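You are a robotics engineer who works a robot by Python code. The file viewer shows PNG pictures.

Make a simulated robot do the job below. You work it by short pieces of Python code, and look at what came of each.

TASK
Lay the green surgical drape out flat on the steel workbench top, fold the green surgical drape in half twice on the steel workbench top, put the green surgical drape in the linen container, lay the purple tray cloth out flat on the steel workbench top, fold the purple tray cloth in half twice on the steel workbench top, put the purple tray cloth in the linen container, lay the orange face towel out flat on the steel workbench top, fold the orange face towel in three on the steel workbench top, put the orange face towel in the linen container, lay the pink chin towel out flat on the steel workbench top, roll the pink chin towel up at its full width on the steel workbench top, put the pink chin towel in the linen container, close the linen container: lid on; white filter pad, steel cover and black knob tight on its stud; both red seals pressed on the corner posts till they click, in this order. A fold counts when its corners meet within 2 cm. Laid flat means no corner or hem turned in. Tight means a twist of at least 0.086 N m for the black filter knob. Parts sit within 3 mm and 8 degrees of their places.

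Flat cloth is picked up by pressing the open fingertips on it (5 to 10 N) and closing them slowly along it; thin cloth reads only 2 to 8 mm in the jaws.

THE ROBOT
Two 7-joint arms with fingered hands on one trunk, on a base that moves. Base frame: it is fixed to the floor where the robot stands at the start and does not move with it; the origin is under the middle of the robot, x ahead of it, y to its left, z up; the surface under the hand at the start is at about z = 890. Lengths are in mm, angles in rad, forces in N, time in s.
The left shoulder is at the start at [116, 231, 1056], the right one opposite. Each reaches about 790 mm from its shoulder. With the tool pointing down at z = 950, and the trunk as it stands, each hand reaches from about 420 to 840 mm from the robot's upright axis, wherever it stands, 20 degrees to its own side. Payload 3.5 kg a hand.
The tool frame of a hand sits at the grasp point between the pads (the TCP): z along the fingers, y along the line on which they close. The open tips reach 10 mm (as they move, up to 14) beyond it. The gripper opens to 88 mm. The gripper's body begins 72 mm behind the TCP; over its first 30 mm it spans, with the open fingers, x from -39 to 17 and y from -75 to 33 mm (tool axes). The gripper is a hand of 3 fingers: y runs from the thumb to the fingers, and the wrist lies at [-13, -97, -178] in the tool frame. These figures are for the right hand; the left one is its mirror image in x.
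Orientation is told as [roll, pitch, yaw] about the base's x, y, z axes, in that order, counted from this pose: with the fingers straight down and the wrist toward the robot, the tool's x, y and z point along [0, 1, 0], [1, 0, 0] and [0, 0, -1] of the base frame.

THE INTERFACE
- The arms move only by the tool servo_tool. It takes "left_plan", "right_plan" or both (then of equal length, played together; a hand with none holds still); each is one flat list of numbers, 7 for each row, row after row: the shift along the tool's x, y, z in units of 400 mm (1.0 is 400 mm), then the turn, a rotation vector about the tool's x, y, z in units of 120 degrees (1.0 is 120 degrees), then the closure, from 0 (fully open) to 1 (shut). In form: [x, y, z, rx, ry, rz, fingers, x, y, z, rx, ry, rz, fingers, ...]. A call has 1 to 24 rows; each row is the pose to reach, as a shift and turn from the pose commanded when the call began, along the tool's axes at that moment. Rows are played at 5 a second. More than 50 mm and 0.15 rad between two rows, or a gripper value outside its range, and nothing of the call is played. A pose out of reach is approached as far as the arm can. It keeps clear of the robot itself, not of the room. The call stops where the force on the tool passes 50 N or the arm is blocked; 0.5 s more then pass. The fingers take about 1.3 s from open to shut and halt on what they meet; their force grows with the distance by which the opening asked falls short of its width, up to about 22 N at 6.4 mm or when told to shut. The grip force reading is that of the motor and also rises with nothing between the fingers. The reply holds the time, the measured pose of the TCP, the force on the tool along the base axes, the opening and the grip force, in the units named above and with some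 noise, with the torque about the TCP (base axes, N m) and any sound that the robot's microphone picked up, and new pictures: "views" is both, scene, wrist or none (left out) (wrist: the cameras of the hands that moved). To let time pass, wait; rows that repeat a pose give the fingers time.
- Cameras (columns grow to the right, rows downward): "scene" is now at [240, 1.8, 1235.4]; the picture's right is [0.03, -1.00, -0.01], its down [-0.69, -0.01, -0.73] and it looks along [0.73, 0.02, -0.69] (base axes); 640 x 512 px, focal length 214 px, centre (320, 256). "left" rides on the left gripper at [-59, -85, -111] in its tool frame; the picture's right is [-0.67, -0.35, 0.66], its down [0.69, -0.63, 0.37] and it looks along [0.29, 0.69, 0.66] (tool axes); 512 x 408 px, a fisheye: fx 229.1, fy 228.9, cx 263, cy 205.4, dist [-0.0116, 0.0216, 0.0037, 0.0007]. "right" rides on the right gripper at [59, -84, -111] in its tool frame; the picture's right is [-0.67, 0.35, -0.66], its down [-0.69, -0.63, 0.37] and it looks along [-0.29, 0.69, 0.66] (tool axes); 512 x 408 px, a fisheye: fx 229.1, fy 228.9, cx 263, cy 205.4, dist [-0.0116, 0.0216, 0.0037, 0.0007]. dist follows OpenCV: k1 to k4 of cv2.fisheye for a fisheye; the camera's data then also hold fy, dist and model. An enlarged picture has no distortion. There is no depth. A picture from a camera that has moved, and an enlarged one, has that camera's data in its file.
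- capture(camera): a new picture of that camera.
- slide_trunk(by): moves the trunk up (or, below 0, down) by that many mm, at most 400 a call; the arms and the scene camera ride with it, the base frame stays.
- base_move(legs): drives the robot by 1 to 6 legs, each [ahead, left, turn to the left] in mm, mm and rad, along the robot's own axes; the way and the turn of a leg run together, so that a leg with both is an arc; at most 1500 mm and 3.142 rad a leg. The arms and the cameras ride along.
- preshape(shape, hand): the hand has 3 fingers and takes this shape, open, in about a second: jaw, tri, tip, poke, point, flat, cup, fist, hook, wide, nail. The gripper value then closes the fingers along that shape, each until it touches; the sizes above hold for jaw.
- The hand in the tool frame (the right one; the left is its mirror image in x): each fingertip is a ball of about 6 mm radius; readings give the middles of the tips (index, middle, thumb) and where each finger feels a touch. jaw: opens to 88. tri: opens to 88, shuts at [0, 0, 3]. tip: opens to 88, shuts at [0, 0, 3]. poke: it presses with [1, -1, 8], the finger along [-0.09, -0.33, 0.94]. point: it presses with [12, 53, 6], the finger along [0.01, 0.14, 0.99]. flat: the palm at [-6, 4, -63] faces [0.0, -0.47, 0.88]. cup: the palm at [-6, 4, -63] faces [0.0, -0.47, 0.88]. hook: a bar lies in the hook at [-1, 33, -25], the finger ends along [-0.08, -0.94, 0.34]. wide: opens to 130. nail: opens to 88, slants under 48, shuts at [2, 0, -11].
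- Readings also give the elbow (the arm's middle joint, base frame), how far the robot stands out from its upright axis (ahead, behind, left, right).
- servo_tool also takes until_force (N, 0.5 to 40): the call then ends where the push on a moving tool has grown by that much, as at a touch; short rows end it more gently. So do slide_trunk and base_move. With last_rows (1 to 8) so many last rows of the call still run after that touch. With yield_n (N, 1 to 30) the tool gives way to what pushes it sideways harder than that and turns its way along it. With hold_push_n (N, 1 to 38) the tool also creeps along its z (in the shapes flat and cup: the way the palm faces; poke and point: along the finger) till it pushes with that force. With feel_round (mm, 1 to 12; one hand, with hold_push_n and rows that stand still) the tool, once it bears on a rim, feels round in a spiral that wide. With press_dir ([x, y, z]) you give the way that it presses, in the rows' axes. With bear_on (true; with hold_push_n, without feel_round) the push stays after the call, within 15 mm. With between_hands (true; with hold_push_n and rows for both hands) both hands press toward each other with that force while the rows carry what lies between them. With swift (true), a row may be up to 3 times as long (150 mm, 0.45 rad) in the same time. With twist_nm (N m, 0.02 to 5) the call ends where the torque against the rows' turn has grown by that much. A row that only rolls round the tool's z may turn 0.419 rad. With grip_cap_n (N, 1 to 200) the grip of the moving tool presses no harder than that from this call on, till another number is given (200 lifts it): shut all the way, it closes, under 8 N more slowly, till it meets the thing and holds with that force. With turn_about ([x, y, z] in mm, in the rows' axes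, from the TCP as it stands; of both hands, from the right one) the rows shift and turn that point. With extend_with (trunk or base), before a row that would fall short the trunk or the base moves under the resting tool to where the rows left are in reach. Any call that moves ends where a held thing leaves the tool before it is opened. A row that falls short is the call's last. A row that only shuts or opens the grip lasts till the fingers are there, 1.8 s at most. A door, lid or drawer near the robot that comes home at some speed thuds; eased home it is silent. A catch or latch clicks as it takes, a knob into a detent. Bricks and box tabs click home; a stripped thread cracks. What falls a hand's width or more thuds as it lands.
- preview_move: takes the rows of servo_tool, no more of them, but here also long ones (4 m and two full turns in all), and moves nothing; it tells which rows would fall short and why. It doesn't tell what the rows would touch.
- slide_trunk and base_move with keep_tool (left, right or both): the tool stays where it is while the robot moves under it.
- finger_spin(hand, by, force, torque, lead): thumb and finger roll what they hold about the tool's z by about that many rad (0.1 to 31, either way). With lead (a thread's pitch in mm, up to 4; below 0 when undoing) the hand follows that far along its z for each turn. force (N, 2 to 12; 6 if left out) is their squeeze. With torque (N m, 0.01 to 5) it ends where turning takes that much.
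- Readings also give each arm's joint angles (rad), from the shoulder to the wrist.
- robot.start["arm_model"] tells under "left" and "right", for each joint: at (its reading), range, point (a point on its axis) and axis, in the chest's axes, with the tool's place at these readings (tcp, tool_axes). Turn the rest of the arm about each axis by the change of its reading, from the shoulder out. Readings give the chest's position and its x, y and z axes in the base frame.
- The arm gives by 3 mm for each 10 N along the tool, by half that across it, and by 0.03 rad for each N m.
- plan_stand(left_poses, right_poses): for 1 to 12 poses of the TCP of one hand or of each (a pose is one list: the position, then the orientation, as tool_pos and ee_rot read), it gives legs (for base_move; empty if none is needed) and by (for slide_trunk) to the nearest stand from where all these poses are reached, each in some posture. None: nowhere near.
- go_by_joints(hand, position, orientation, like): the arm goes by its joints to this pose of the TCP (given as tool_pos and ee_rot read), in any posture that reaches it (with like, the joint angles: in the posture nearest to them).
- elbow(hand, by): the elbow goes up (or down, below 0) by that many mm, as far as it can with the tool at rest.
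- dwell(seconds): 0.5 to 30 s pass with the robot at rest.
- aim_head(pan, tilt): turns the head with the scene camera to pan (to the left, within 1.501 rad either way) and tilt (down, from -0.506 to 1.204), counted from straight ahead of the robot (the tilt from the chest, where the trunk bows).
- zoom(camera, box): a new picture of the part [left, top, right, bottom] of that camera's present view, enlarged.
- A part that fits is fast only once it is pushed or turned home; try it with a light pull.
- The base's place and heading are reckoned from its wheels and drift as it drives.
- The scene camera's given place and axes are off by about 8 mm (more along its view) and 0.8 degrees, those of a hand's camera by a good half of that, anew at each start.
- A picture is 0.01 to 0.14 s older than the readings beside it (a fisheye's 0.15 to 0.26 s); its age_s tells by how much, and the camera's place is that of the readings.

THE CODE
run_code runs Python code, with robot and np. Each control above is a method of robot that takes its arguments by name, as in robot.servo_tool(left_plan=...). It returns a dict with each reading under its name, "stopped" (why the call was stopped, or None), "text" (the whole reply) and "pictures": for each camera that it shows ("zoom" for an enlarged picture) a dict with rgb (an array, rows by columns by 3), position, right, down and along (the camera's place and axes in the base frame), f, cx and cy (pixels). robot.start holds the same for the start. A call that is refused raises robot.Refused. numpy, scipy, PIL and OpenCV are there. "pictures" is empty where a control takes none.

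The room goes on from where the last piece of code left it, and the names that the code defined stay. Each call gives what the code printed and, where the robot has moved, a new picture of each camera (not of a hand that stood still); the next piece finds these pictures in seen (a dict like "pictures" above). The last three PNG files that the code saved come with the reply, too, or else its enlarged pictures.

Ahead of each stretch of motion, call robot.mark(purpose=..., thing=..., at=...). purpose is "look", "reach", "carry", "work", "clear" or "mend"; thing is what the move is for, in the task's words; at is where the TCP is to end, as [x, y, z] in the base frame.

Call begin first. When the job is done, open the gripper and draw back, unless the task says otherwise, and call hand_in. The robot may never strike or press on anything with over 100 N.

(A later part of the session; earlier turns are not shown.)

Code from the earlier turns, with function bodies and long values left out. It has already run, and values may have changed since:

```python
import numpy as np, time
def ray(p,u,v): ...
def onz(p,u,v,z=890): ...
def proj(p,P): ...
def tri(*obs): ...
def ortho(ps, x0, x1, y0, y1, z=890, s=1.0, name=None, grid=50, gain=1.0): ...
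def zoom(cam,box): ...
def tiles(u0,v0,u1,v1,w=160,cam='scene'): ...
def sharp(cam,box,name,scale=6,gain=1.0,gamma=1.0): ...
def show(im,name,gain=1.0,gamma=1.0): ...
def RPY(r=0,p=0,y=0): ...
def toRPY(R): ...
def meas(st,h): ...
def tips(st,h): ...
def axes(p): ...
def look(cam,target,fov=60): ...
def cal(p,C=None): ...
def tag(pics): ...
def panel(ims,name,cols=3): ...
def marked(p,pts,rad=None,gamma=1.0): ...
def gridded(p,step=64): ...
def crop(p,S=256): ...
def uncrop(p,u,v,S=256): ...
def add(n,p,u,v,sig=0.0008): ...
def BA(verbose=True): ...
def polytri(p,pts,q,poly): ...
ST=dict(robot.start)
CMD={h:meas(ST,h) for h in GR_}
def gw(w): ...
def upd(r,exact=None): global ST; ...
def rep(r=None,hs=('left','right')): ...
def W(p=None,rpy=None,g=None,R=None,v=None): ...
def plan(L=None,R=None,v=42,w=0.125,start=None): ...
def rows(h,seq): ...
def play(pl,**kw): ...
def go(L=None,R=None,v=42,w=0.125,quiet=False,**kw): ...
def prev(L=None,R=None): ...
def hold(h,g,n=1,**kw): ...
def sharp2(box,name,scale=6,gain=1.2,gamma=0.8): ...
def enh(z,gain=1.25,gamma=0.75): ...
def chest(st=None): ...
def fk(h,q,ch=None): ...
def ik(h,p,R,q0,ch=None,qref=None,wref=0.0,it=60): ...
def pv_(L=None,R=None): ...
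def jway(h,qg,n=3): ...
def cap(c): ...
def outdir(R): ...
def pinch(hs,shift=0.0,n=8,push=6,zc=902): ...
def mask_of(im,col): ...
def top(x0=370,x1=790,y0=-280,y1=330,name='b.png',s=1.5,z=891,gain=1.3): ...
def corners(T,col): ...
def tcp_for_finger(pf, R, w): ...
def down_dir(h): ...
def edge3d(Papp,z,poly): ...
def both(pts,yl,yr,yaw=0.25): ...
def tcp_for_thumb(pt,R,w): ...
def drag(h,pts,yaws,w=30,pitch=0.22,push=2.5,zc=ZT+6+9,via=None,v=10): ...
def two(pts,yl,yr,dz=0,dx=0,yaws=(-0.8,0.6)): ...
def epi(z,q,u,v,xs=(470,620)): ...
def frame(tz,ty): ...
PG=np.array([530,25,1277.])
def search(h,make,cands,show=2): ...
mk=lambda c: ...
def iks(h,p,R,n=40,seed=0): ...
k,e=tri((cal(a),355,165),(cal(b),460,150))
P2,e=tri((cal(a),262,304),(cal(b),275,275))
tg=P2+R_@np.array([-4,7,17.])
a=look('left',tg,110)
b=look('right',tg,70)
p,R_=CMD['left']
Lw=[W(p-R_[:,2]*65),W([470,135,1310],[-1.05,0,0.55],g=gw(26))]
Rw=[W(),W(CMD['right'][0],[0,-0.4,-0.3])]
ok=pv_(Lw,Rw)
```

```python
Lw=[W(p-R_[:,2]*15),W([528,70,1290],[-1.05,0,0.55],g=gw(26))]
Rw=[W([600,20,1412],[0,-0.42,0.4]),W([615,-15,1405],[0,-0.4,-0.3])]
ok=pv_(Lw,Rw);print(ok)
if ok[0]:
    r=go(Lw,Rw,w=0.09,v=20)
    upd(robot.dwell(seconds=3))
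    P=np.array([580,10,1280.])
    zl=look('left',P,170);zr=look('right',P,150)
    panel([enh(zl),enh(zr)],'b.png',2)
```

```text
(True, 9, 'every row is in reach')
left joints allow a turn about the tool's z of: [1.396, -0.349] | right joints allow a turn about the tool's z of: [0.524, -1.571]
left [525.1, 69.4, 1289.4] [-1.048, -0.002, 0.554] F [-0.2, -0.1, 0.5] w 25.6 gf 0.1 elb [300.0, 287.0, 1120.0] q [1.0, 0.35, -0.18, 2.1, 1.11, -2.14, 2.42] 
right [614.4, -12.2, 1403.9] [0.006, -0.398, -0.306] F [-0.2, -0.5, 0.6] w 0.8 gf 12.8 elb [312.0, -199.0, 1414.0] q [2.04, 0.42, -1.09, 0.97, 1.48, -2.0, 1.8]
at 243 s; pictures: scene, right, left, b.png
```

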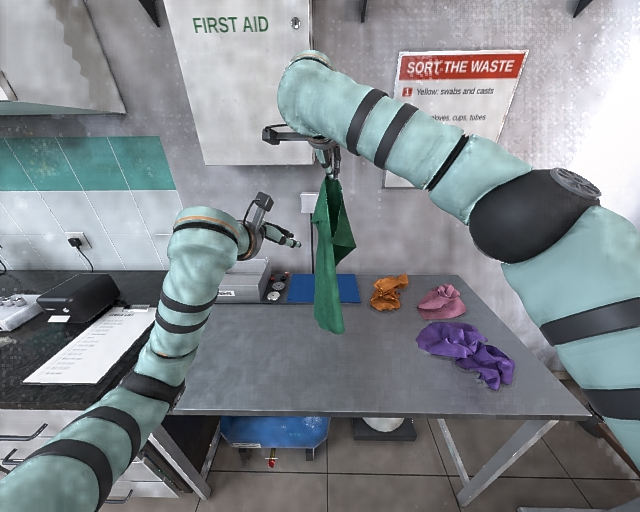

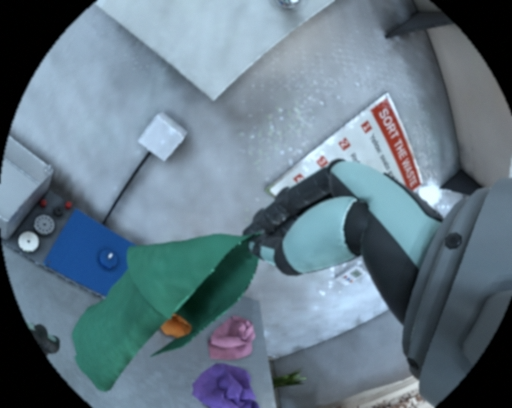

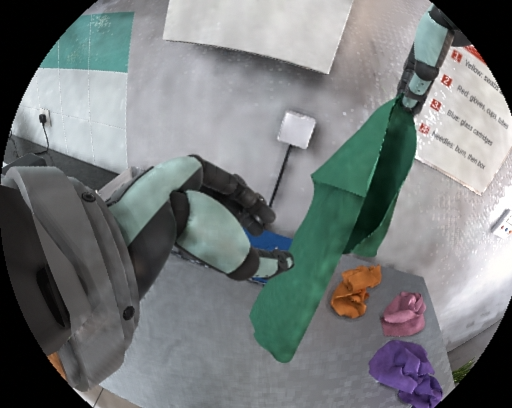

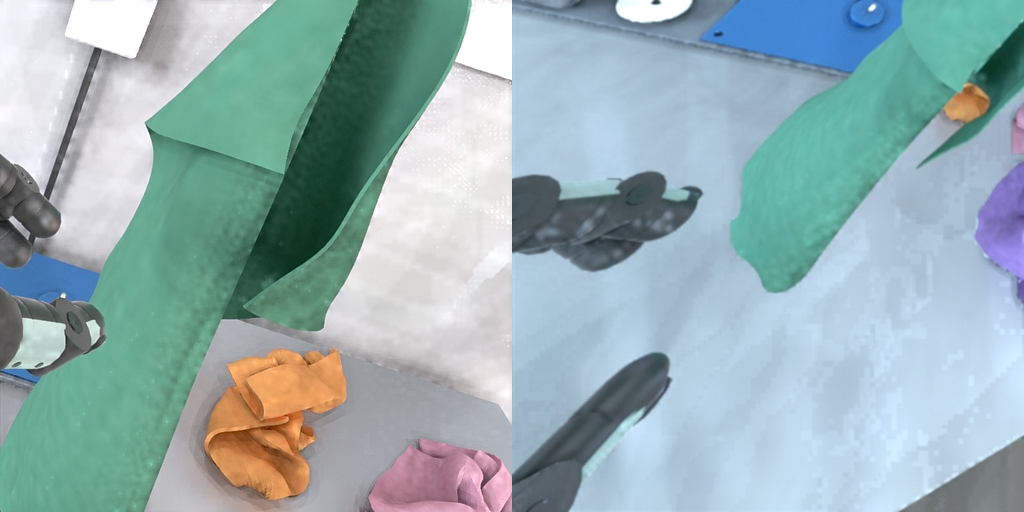

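```python
zs=look('scene',P,70);zl=look('left',P,130);zr=look('right',P,110)
panel([enh(zs),enh(zl),enh(zr)],'b.png',3)
```

```text
at 246 s; pictures: b.png
```

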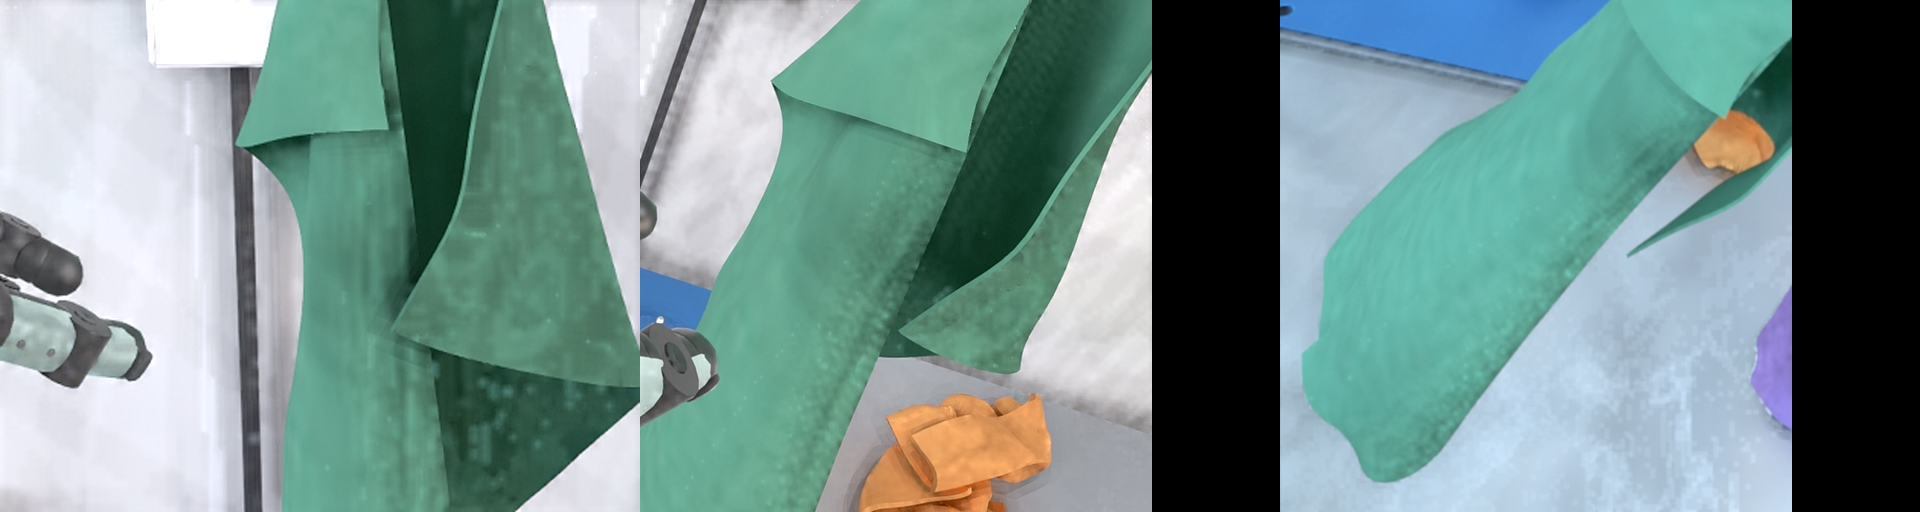

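```python
q=cal(zs)
P2,e=tri((q,391,331),(cal(zl),259,330),(cal(zr),348,256));print('P2',P2,e)
print('P1',tri((q,387,129),(cal(zl),326,152),(cal(zr),446,119)))
polytri(zs,[(420,280),(450,225)],zl,[(259,330),(320,290),(375,250),(420,180),(470,120)])
polytri(zs,[(440,349),(500,367)],zl,[(259,330),(310,352),(350,370),(378,372)])
polytri(zs,[(405,180),(415,280),(435,370)],zl,[(326,170),(290,245),(250,335),(215,420),(180,500)]);
```

```text
P2 [ 565.9   -6.9 1265.7] [0.3, 0.6, 0.4]
P1 (array([ 590. ,   -6. , 1311.7]), [0.2, 0.5, 0.4])
(420, 280) [ 570.4  -14.6 1278.1] [0.1, 0.1]
(450, 225) [ 574.3  -22.1 1291.4] [0.1, 0.1]
(440, 349) [ 579.6  -20.5 1253.7] [0.0, 0.0]
(500, 367) [ 592.4  -37.7 1241.8] [0.0, 0.0]
(405, 180) [ 593.1  -11.  1296.5] [0.1, 0.1]
(415, 280) [ 590.3  -13.9 1269.1] [0.1, 0.1]
(435, 370) [ 593.6  -19.9 1240.4] [0.1, 0.1]
at 246 s; pictures: none, as the robot has not moved
```

```python
Rm=RPY(-1.15,-0.05,0.85);nn=np.array([0.785,0.6,0.1]);dd=np.array([0.6,-0.79,0.05])
PG=np.array([577.5,-23,1271.])-nn*3-Rm[:,2]*2
Lw=[W(PG-dd*45,R=Rm,g=gw(16)),W(PG,v=16)]
ok=pv_(Lw);print(ok)
if ok[0]:
    r=go(Lw,v=25)
    a=look('left',PG,110);b=look('right',PG,70)
    panel([enh(a),enh(b)],'b.png',2)
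```

```text
(True, 7, 'every row is in reach')
left joints allow a turn about the tool's z of: [4.014, -0.524]
left [575.2, -24.7, 1271.9] [-1.153, -0.048, 0.854] F [0.3, -0.2, 0.7] w 15.7 gf 0.0 elb [314.0, 214.0, 1134.0] q [1.13, 0.15, -0.51, 1.79, 0.53, -2.01, 2.7]
at 249 s; pictures: scene, left, b.png
```

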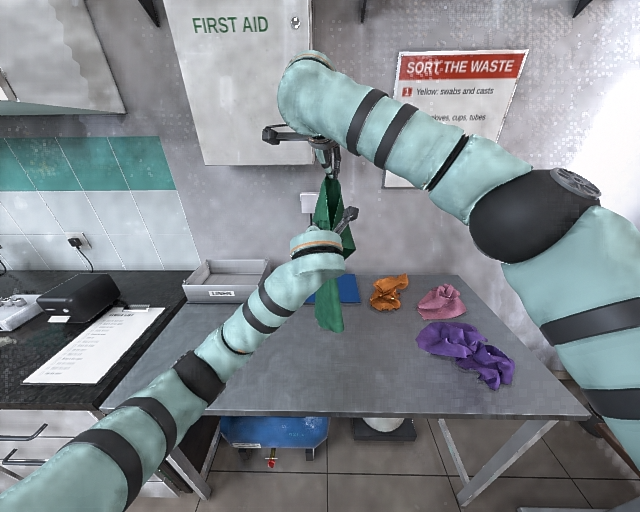

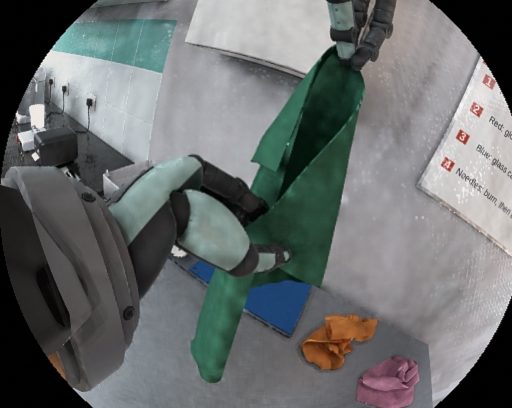

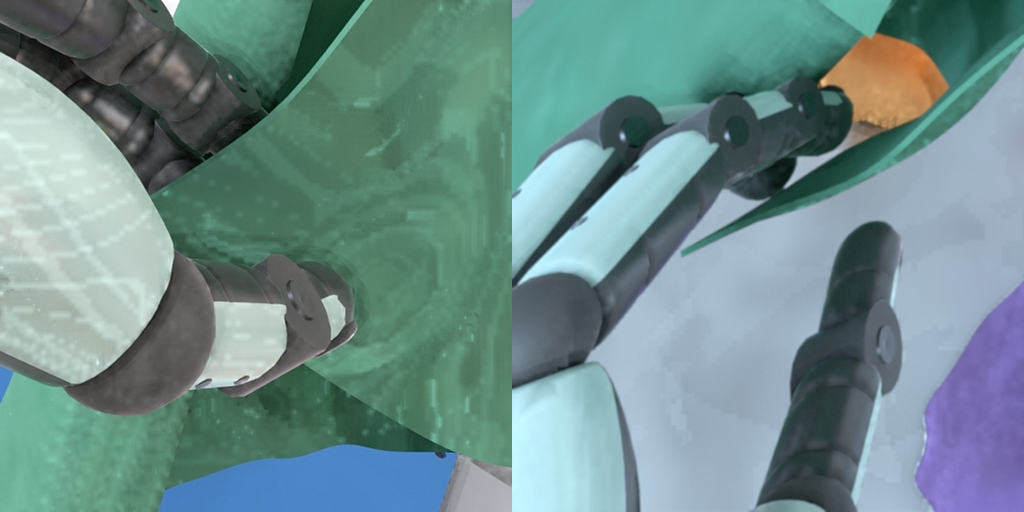

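```python
r=go([W(g=1.0),W()],quiet=True);r=hold('left',1.0,n=3)
Lw=[W([555,30,1320],[-0.7,-0.2,0.5]),W([540,80,1405],[0,-0.5,0.0])]
Rw=[W([585,-45,1390],[0,-0.4,0.25]),W([550,-35,1370],[0,-0.4,0.7])]
R2=[W(g=gw(30)),W([520,-90,1380]),W([520,-150,1200],[0.8,-0.2,0.2],g=gw(30))]
pl=plan(Lw,Rw);print([round(float(np.linalg.norm(a[0]-b[0]))) for a,b in zip(pl['left'],pl['right'])])
ok=pv_(Lw,Rw+R2);print(ok)
if ok[0]:
    robot.mark(purpose='mend',thing='green surgical drape',at=[540,80,1405])
    r=go(Lw,Rw,quiet=True)
    r=go(R=R2[:1],quiet=True);r=go(R=R2[1:]);rep(hs=['left'])
    upd(robot.dwell(seconds=2.5))
    H1=sharp2([240,160,360,380],'a.png',3)
    P=np.array([540,60,1150.]);zl=look('left',P,150);zr=look('right',P,170)
    panel([enh(zl),enh(zr)],'b.png',2)
```

```text
left joints allow a turn about the tool's z of: [4.014, -0.524]
left [575.1, -24.6, 1272.1] [-1.153, -0.048, 0.854] F [-1.0, 1.4, 1.5] w 0.1 gf 13.1 elb [314.0, 214.0, 1134.0] q [1.13, 0.15, -0.51, 1.79, 0.53, -2.01, 2.7] 
[133, 122, 115, 111, 107, 104, 104, 105, 108, 113, 118, 121]
(True, 22, 'every row is in reach')
right joints allow a turn about the tool's z of: [2.094, -1.571]
right [518.4, -153.2, 1201.6] [0.795, -0.202, 0.196] F [0.4, 0.3, -0.3] w 27.4 gf 0.0 elb [215.0, -479.0, 1197.0] q [0.86, 1.13, -0.48, 1.87, 1.8, -0.94, 1.0] 
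left [540.9, 77.7, 1406.5] [-0.003, -0.5, 0.001] F [0.3, 0.2, -0.8] w 0.1 gf 13.3 elb [343.0, 265.0, 1288.0] q [1.55, 0.45, -0.34, 1.7, 1.35, -2.49, 1.68]
at 266 s; pictures: scene, right, left, a.png, b.png
```

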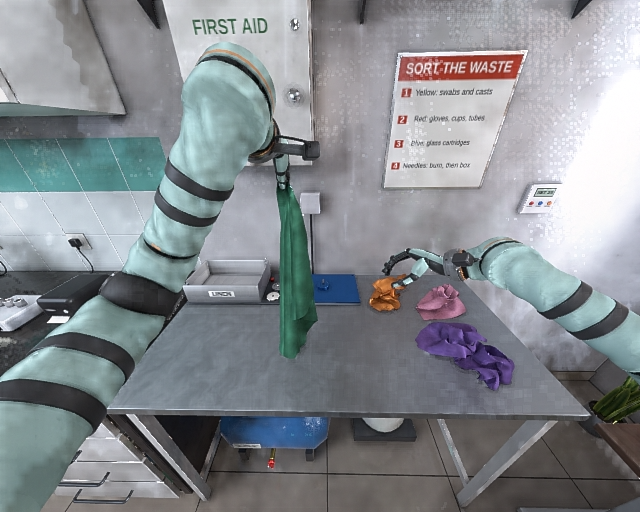

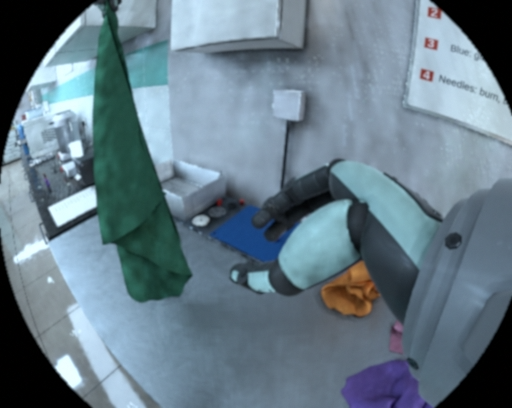

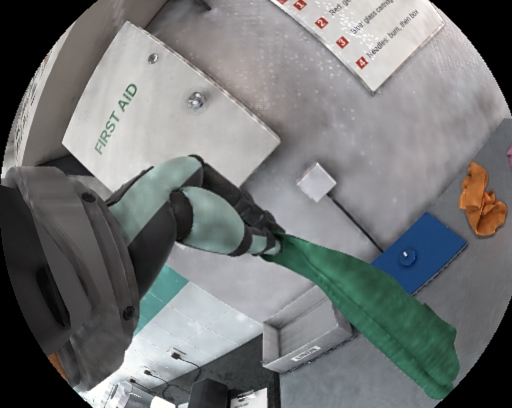

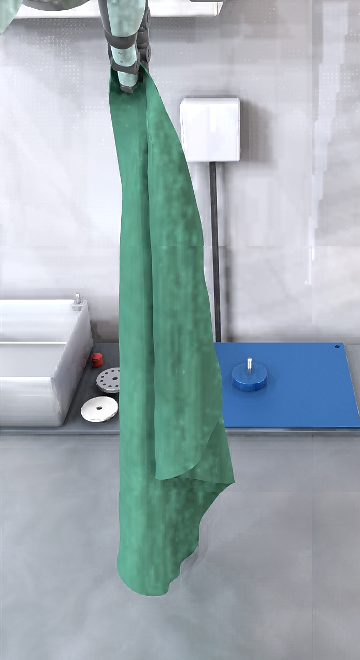

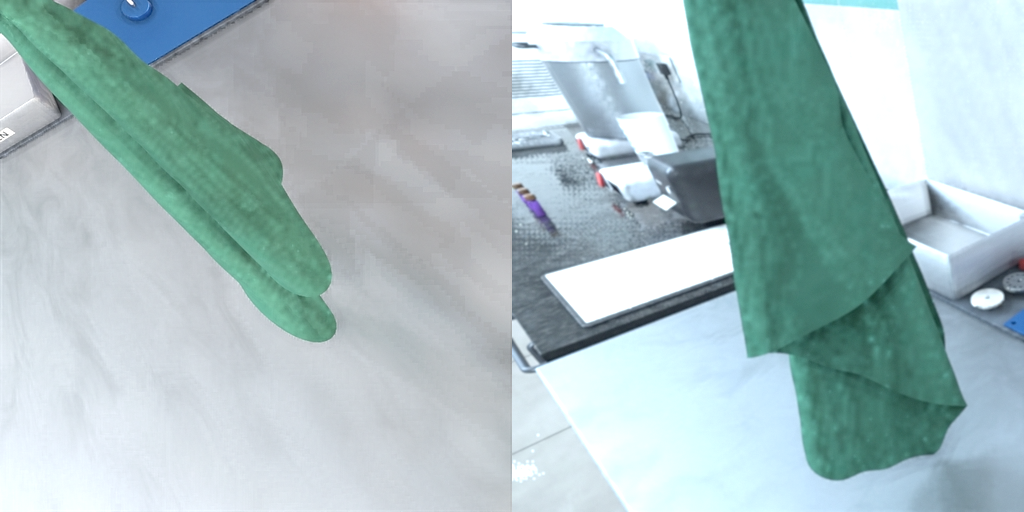

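```python
Lw=[W([540,90,1420],[0,-0.5,-1.25])]
ok=pv_(Lw);print(ok)
if ok[0]:
    r=go(Lw,w=0.09)
    upd(robot.dwell(seconds=3))
    P=np.array([540,40,1150.]);zs=look('scene',P,70);zl=look('left',P,100);zr=look('right',P,120)
    panel([enh(zs),enh(zl),enh(zr)],'b.png',3)
```

```text
(True, 11, 'every row is in reach')
left joints allow a turn about the tool's z of: [0.698, -2.618]
left [539.9, 92.7, 1418.6] [-0.003, -0.502, -1.252] F [-0.5, 0.2, -0.5] w 0.1 gf 12.2 elb [340.0, 282.0, 1290.0] q [1.53, 0.48, 0.1, 1.17, 2.09, -2.12, 0.32]
at 274 s; pictures: scene, left, b.png
```

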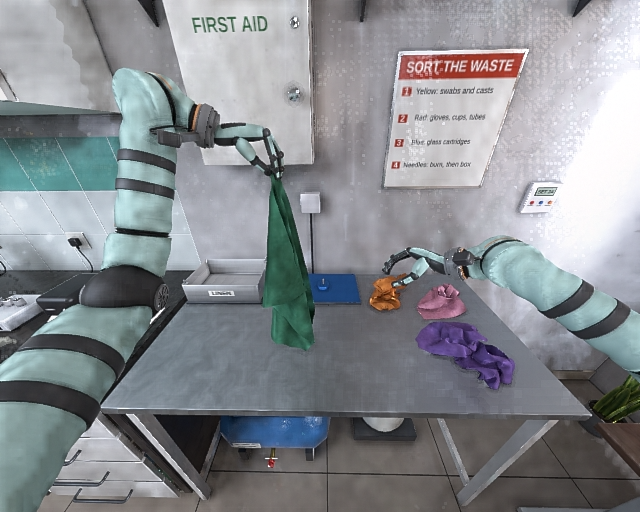

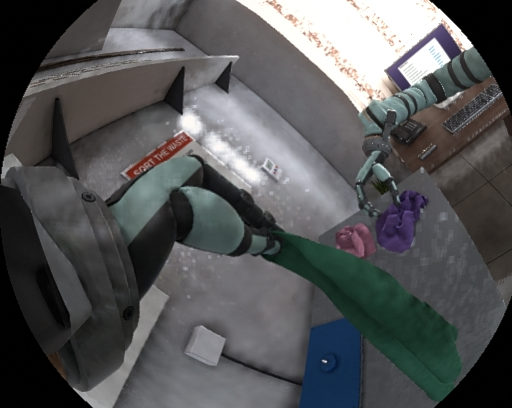

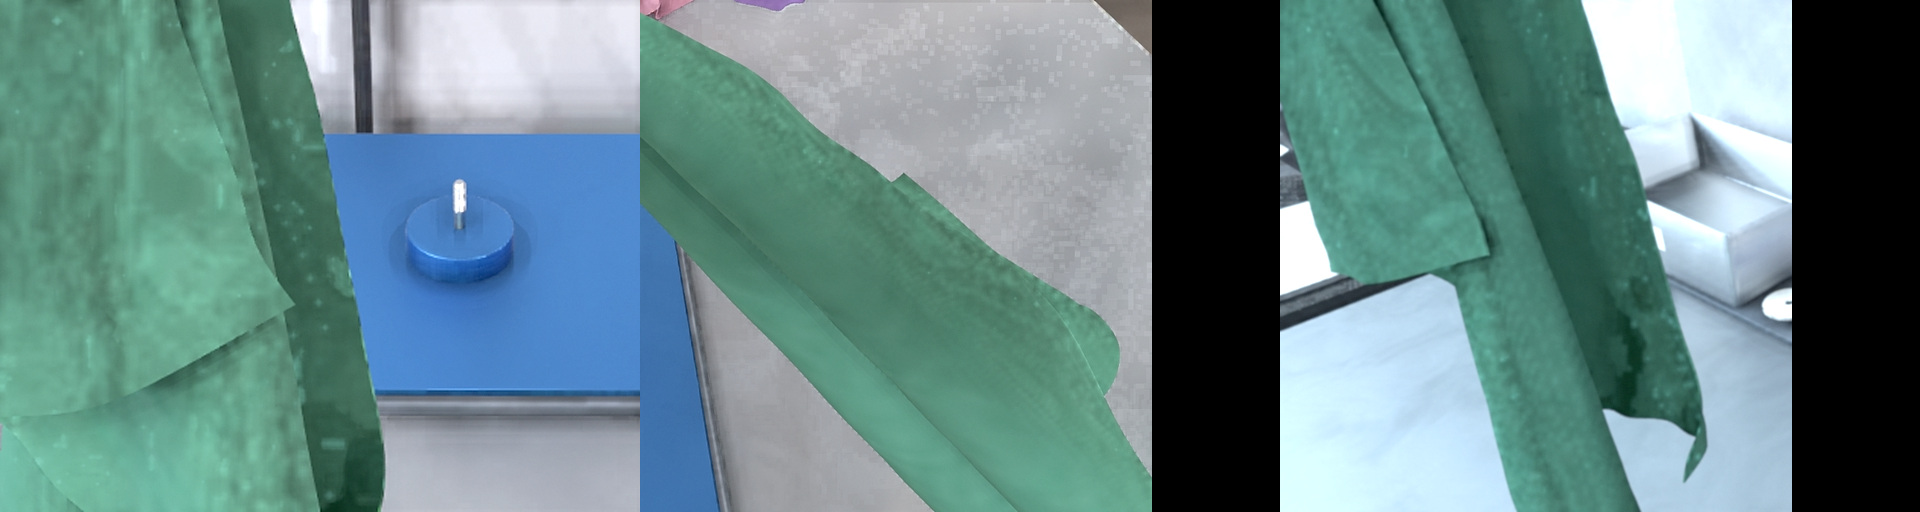

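```python
q=cal(zs)
P1,e=tri((q,294,305),(cal(zl),264,173),(cal(zr),210,257));print('P1',P1,e)
polytri(zs,[(255,245),(235,170),(205,90)],zr,[(210,257),(203,215),(170,150),(130,70),(95,0)])
polytri(zs,[(240,337),(180,370),(100,403)],zr,[(210,257),(150,272),(100,283),(70,278),(50,270)])
print('fold');polytri(zs,[(288,320),(297,380),(270,240),(255,150)],zr,[(165,0),(200,100),(245,200),(290,320),(322,410)])
print('B',tri((q,383,470),(cal(zr),420,430)))
zr2=look('right',P1,50);zs2=look('scene',P1,26);panel([enh(zs2),enh(zr2)],'b.png',2)
```

```text
P1 [ 505.9   43.  1164.3] [1.9, 2.8, 3.4]
(255, 245) [ 516.4   55.2 1174.7] [0.0, 0.0]
(235, 170) [ 515.1   58.8 1199.3] [0.0, 0.0]
(205, 90) [ 514.7   64.7 1223.7] [0.0, 0.0]
(240, 337) [ 499.1   58.3 1158.6] [0.0, 0.0]
(180, 370) [ 493.2   73.4 1152.6] [0.0, 0.0]
(100, 403) [ 491.3   94.4 1143.2] [0.0, 0.0]
fold
(288, 320) [ 531.    49.5 1137.5] [0.2, 0.2]
(297, 380) [ 530.9   48.1 1116.6] [0.2, 0.2]
(270, 240) [ 531.3   53.2 1164.9] [0.0, 0.0]
(255, 150) [ 529.8   55.4 1195.5] [0.2, 0.2]
B (array([ 565.6,   25.6, 1044.6]), [3.6, 3.6])
at 275 s; pictures: b.png
```

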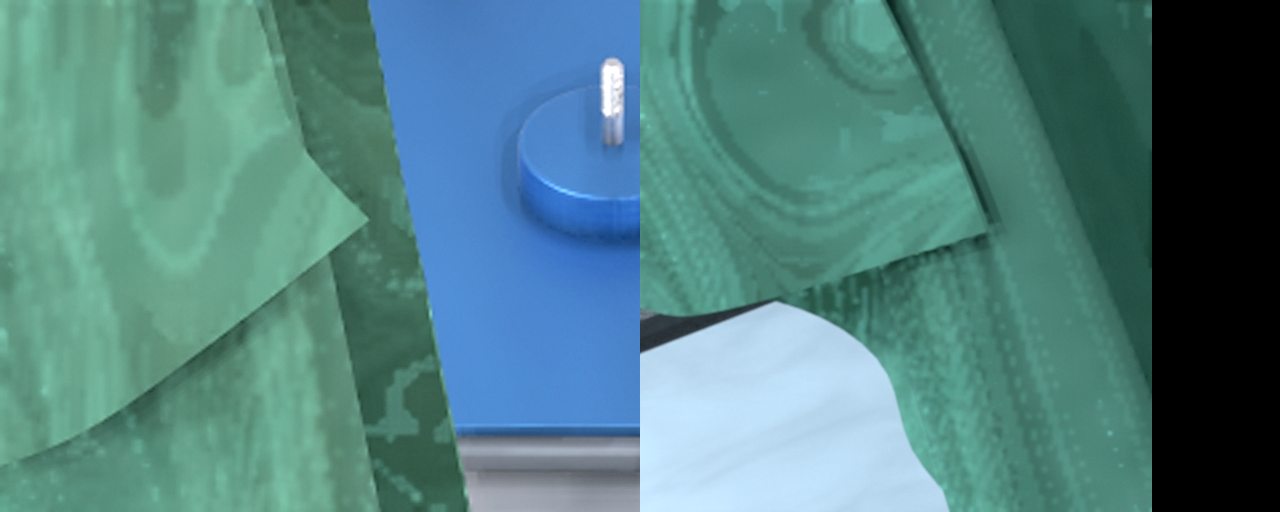

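```python
Rm=RPY(1.1,0.1,-0.05);PG=np.array([505,58,1169.]);dd=np.array([-0.15,0.98,-0.1])
Rw=[W(PG-dd*55,R=Rm,g=gw(17)),W(PG,v=16)]
rest=[W([520,-40,1280],[0.6,-0.2,0.2]),W([520,-110,1360],[0,-0.4,0.5])]
ok=pv_(R=Rw+rest);print(ok)
if ok[0]:
    robot.mark(purpose='reach',thing='green surgical drape',at=PG.tolist())
    r=go(R=Rw)
    panel([enh(look('right',PG,110)),enh(look('left',PG,45)),enh(look('scene',PG,36))],'b.png',3)
```

```text
(True, 19, 'every row is in reach')
right joints allow a turn about the tool's z of: [1.745, -6.283]
right [504.6, 59.0, 1169.1] [1.101, 0.101, -0.05] F [0.6, -0.8, -0.1] w 18.4 gf 0.0 elb [298.0, -345.0, 1144.0] q [1.03, 0.61, -0.75, 1.9, 1.06, -1.1, 2.13]
at 278 s; pictures: scene, right, b.png
```

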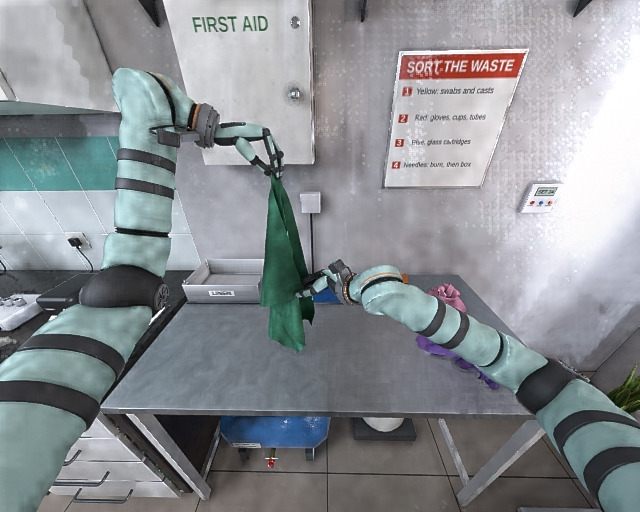

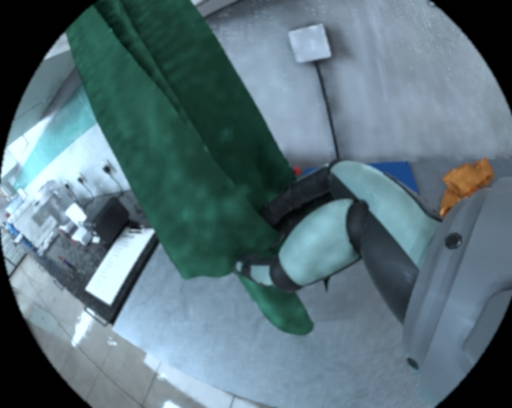

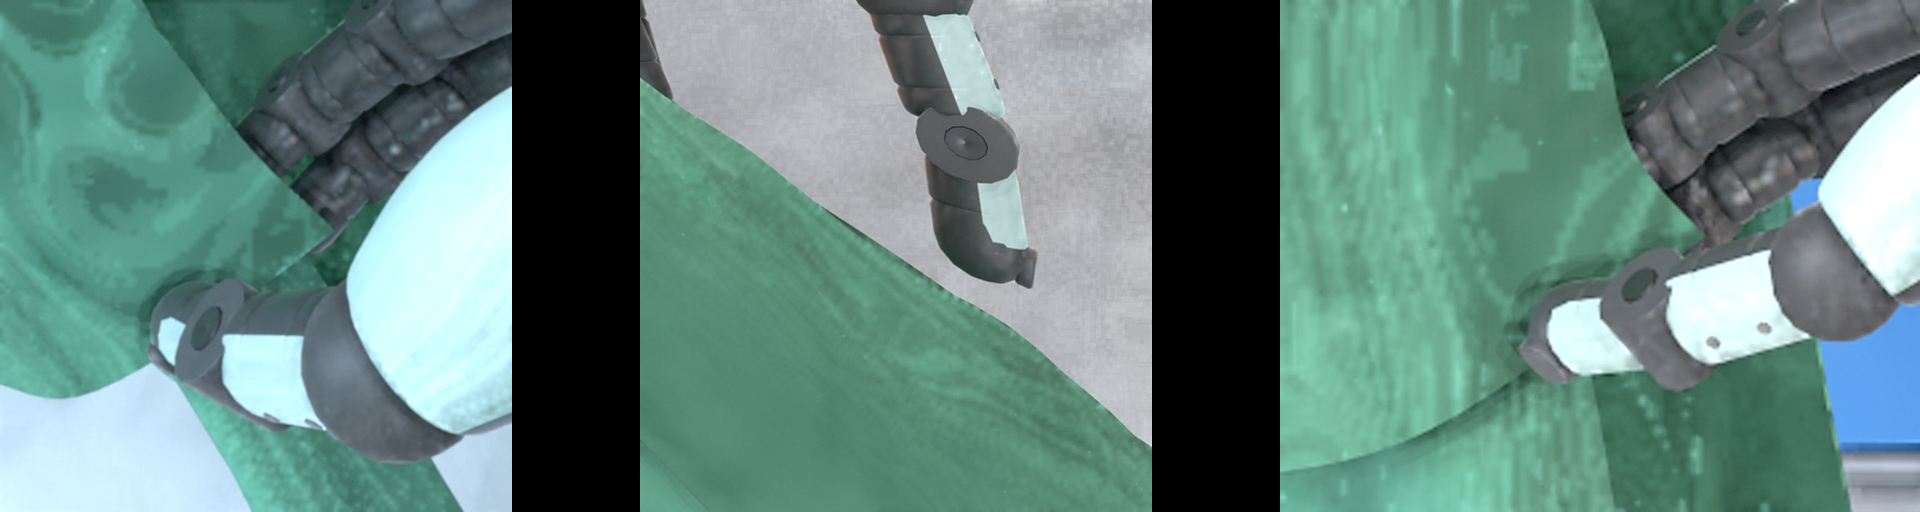

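```python
p,R_=CMD['right']
r=go(R=[W(p+[0,6,2],g=gw(12)),W(g=1.0),W()],quiet=True);r=hold('right',1.0,n=3)
Lw=[W([540,140,1395],[0,-0.5,-0.9]),W([540,175,1350],[0,-0.5,-0.6])]
Rw=[W([520,-25,1265],[0.6,-0.2,0.2]),W([540,-75,1352],[0,-0.5,0.5])]
pl=plan(Lw,Rw);print([round(float(np.linalg.norm(a[0]-b[0]))) for a,b in zip(pl['left'],pl['right'])])
ok=pv_(Lw,Rw);print(ok)
if ok[0]:
    robot.mark(purpose='work',thing='green surgical drape',at=[540,-75,1352])
    r=go(Lw,Rw)
    upd(robot.dwell(seconds=1.5))
    H1=sharp2([215,190,385,375],'a.png',3)
```

```text
right joints allow a turn about the tool's z of: [1.745, -6.283]
right [504.2, 64.7, 1170.5] [1.101, 0.101, -0.05] F [0.2, 0.6, -0.2] w 0.0 gf 13.3 elb [304.0, -340.0, 1146.0] q [1.04, 0.59, -0.75, 1.9, 1.05, -1.11, 2.14] 
[245, 231, 220, 214, 211, 211, 214, 219, 227, 236, 246, 250]
(True, 12, 'every row is in reach')
left joints allow a turn about the tool's z of: [1.571, -1.571] | right joints allow a turn about the tool's z of: [1.396, -2.094]
left [538.8, 174.5, 1351.0] [0.009, -0.497, -0.605] F [-0.3, -0.2, 0.1] w 0.1 gf 12.8 elb [314.0, 350.0, 1197.0] q [1.18, 0.61, 0.08, 1.78, 1.65, -2.03, 0.78] 
right [540.7, -73.7, 1352.7] [0.001, -0.498, 0.497] F [-0.5, 0.3, -0.3] w 0.0 gf 13.1 elb [294.0, -392.0, 1323.0] q [1.54, 0.97, -0.73, 1.82, 1.5, -1.41, 1.13]
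at 289 s; pictures: scene, right, left, a.png
```

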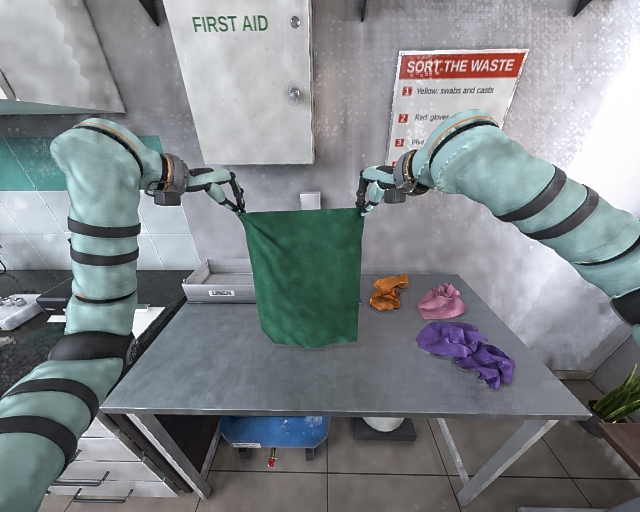

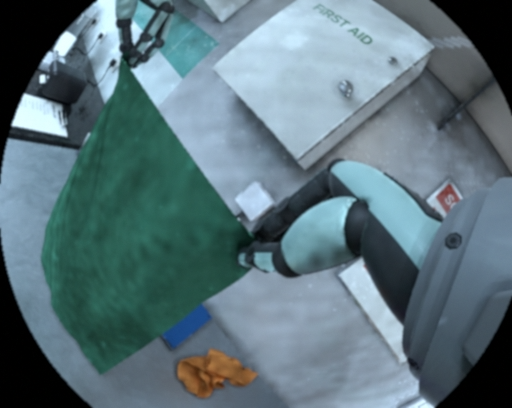

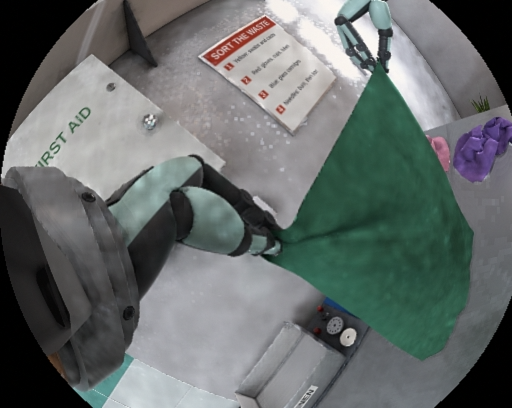

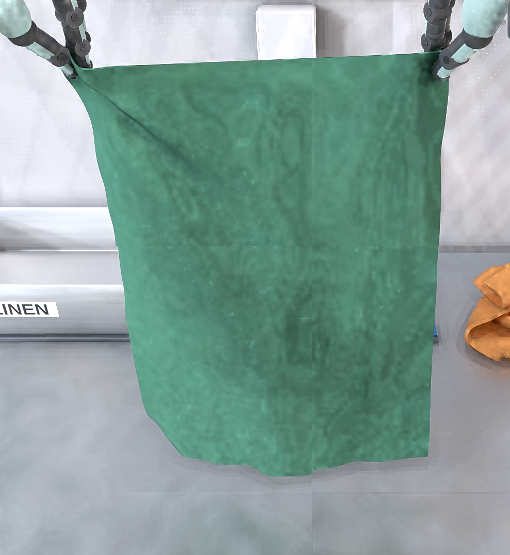

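```python
L2,R2=two([(660,1345,-0.5),(650,1295,-0.5),(590,1230,-0.45),(510,1150,-0.35),(450,1085,-0.3)],177,-78,dz=0,yaws=(-0.6,0.5))
ok=pv_(L2,R2);print(ok)
if ok[0]:
    robot.mark(purpose='work',thing='green surgical drape',at=[450,-78,1085])
    r=go(L2,R2,v=28)
    P=np.array([640,150,900.])
    zs=look('scene',P+[0,-60,0],110);zl=look('left',P,90)
    panel([enh(zs),enh(zl)],'b.png',2)
```

```text
(True, 15, 'every row is in reach')
left joints allow a turn about the tool's z of: [4.887, -1.396] | right joints allow a turn about the tool's z of: [0.873, -5.061]
left [450.0, 174.9, 1085.3] [-0.004, -0.306, -0.596] F [-0.1, -0.5, -0.1] w 0.1 gf 13.3 elb [170.0, 350.0, 1008.0] q [0.42, 0.42, 0.03, 2.25, 1.37, -1.91, 0.6] 
right [449.9, -79.3, 1083.2] [0.0, -0.302, 0.502] F [-0.2, 1.2, -0.5] w 0.0 gf 13.0 elb [256.0, -434.0, 1176.0] q [0.96, 0.95, -0.89, 2.28, 1.0, -1.41, 1.39]
at 294 s; pictures: scene, right, left, b.png
```

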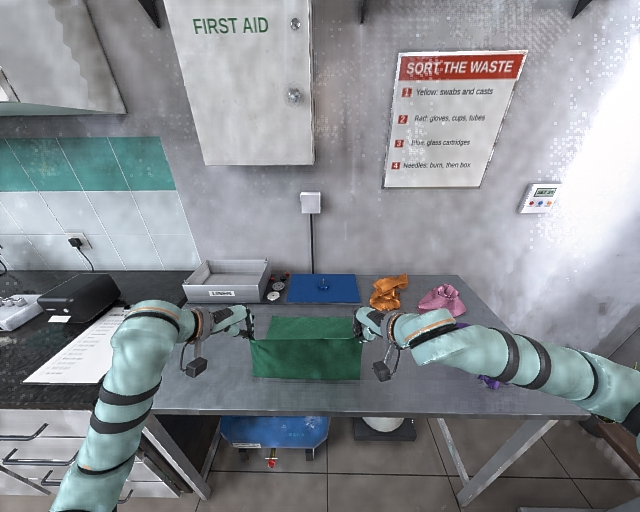

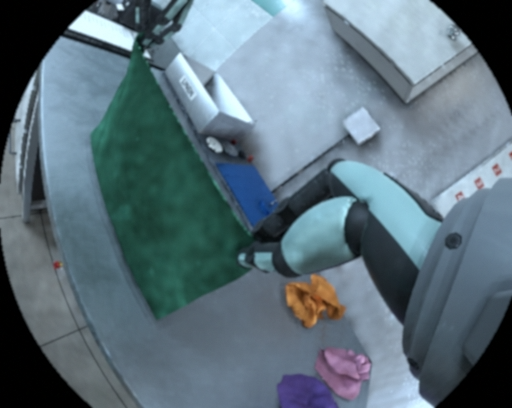

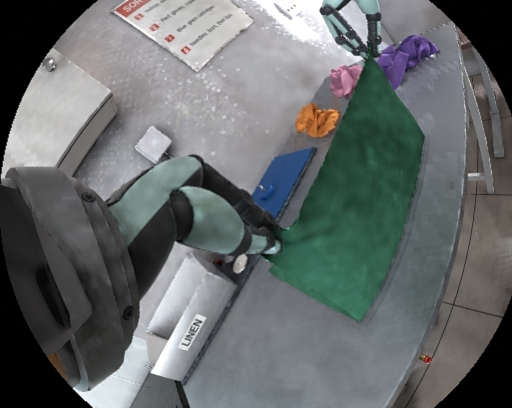

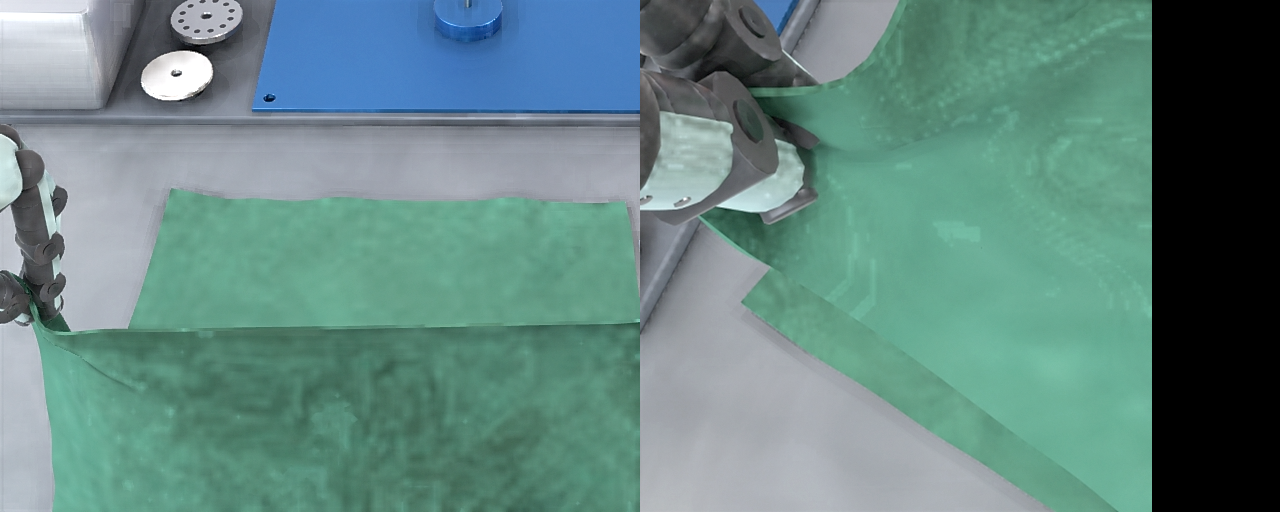

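```python
L2,R2=two([(452,1150,-0.25),(455,1105,-0.2),(520,1050,-0.05),(585,975,0.15)],176,-77,dz=0,yaws=(-0.45,0.35))
ok=pv_(L2+[W([622,176,912],[0,0.3,-0.45])],R2+[W([622,-77,912],[0,0.3,0.35])]);print(ok)
if ok[0]:
    r=go(L2,R2,v=26)
    T=top(390,720,-180,280,s=1.7)
    zl=look('left',np.array([630,185,900.]),130);zr=look('right',np.array([630,-85,900.]),130)
    panel([enh(zl),enh(zr)],'a.png',2)
```

```text
(True, 10, 'every row is in reach')
left joints allow a turn about the tool's z of: [1.047, -1.92] | right joints allow a turn about the tool's z of: [1.396, -1.047]
left [584.9, 175.0, 976.8] [-0.005, 0.147, -0.451] F [0.4, -0.8, 0.2] w 0.1 gf 12.6 elb [269.0, 307.0, 1074.0] q [0.82, 0.37, -0.23, 1.35, 1.15, -1.8, 0.52] 
right [586.6, -76.6, 973.8] [0.005, 0.15, 0.357] F [0.6, 1.1, -0.6] w 0.0 gf 13.2 elb [318.0, -315.0, 1170.0] q [1.17, 0.55, -1.02, 1.28, 1.35, -1.38, 0.96]
at 298 s; pictures: scene, right, left, b.png, a.png
```

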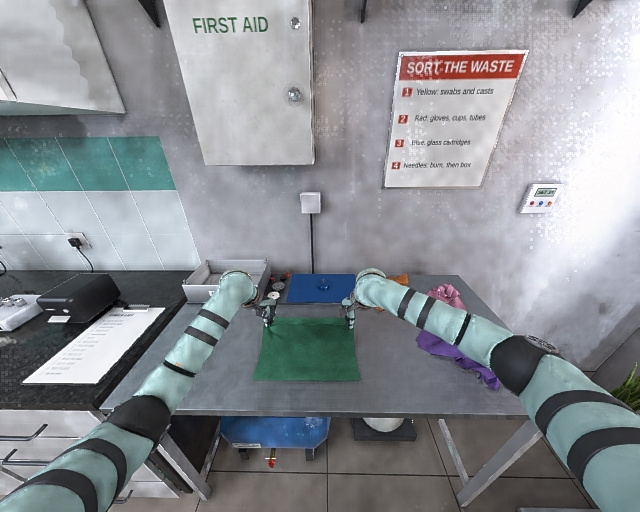

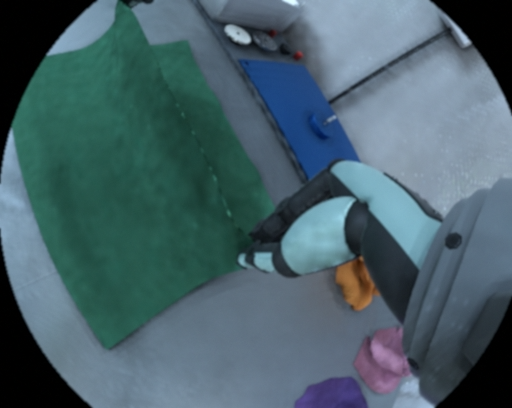

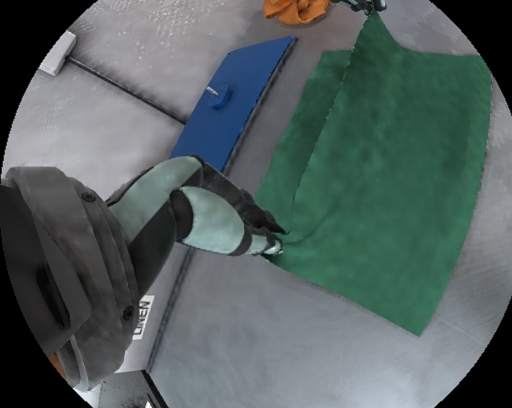

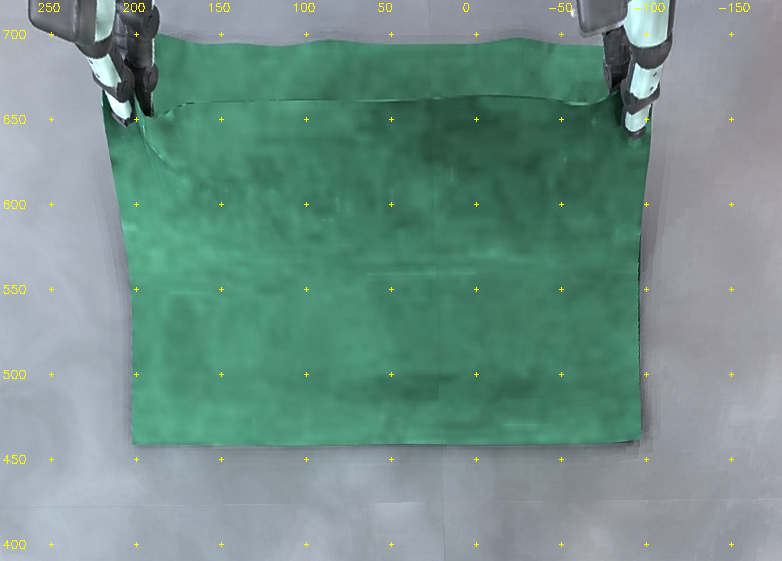

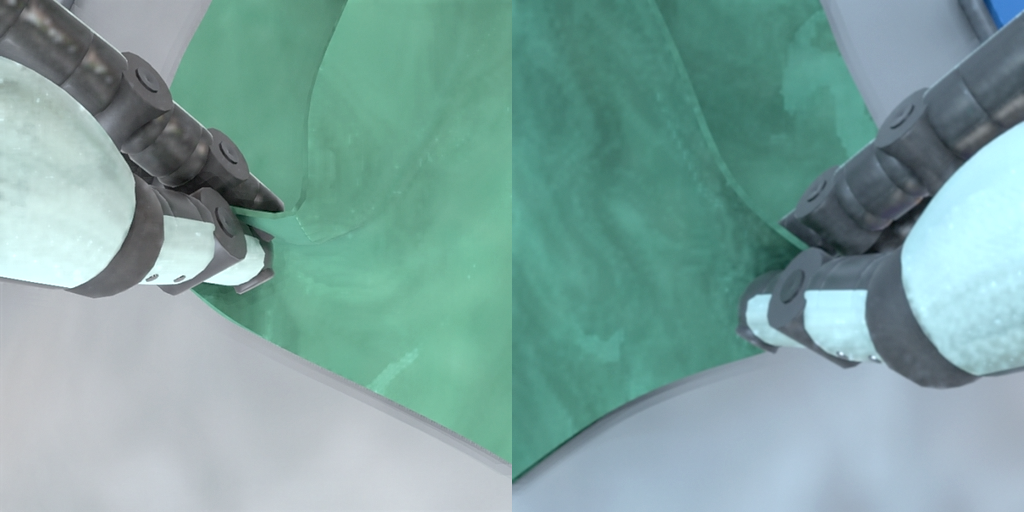

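```python
r=upd(robot.slide_trunk(by=-90,keep_tool='both'));rep(r);print(ST['chest position'])
L2=[W([645,180,940],[0,0.2,-0.4]),W([681,181,911],[0,0.25,-0.35])];R2=[W([645,-78,940],[0,0.2,0.3]),W([680,-78,911],[0,0.25,0.25])]
ok=pv_(L2,R2);print(ok)
if ok[0]:
    r=go(L2,R2,v=16)
    T=top(440,740,-180,280,s=1.7)
    zl=look('left',np.array([685,185,900.]),130);zr=look('right',np.array([685,-85,900.]),130)
    panel([enh(zl),enh(zr)],'a.png',2)
```

```text
left [585.9, 174.1, 977.7] [-0.005, 0.145, -0.451] F [-0.4, -0.7, 0.2] w 0.1 gf 13.2 elb [311.0, 311.0, 1005.0] q [0.97, 0.44, -0.15, 1.55, 1.42, -2.2, 0.82] 
right [587.5, -76.3, 975.5] [0.003, 0.148, 0.357] F [-0.4, 1.4, -0.6] w 0.0 gf 13.8 elb [348.0, -339.0, 1119.0] q [1.36, 0.69, -0.94, 1.5, 1.55, -1.64, 1.15] 
[12.2, 0.9, 1162.2]
(True, 4, 'every row is in reach')
left joints allow a turn about the tool's z of: [0.175, -1.047] | right joints allow a turn about the tool's z of: [0.524, -0.175]
left [681.1, 181.1, 909.1] [-0.001, 0.253, -0.349] F [0.5, -2.8, 1.1] w 0.1 gf 12.7 elb [354.0, 259.0, 1077.0] q [1.26, 0.34, -0.23, 0.72, 1.09, -1.67, 0.39] 
right [679.6, -76.5, 909.5] [-0.003, 0.25, 0.246] F [-0.3, 2.0, -0.6] w 0.0 gf 12.9 elb [368.0, -216.0, 1120.0] q [1.49, 0.3, -0.94, 0.56, 1.47, -1.4, 0.68]
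at 302 s; pictures: scene, right, left, b.png, a.png
```

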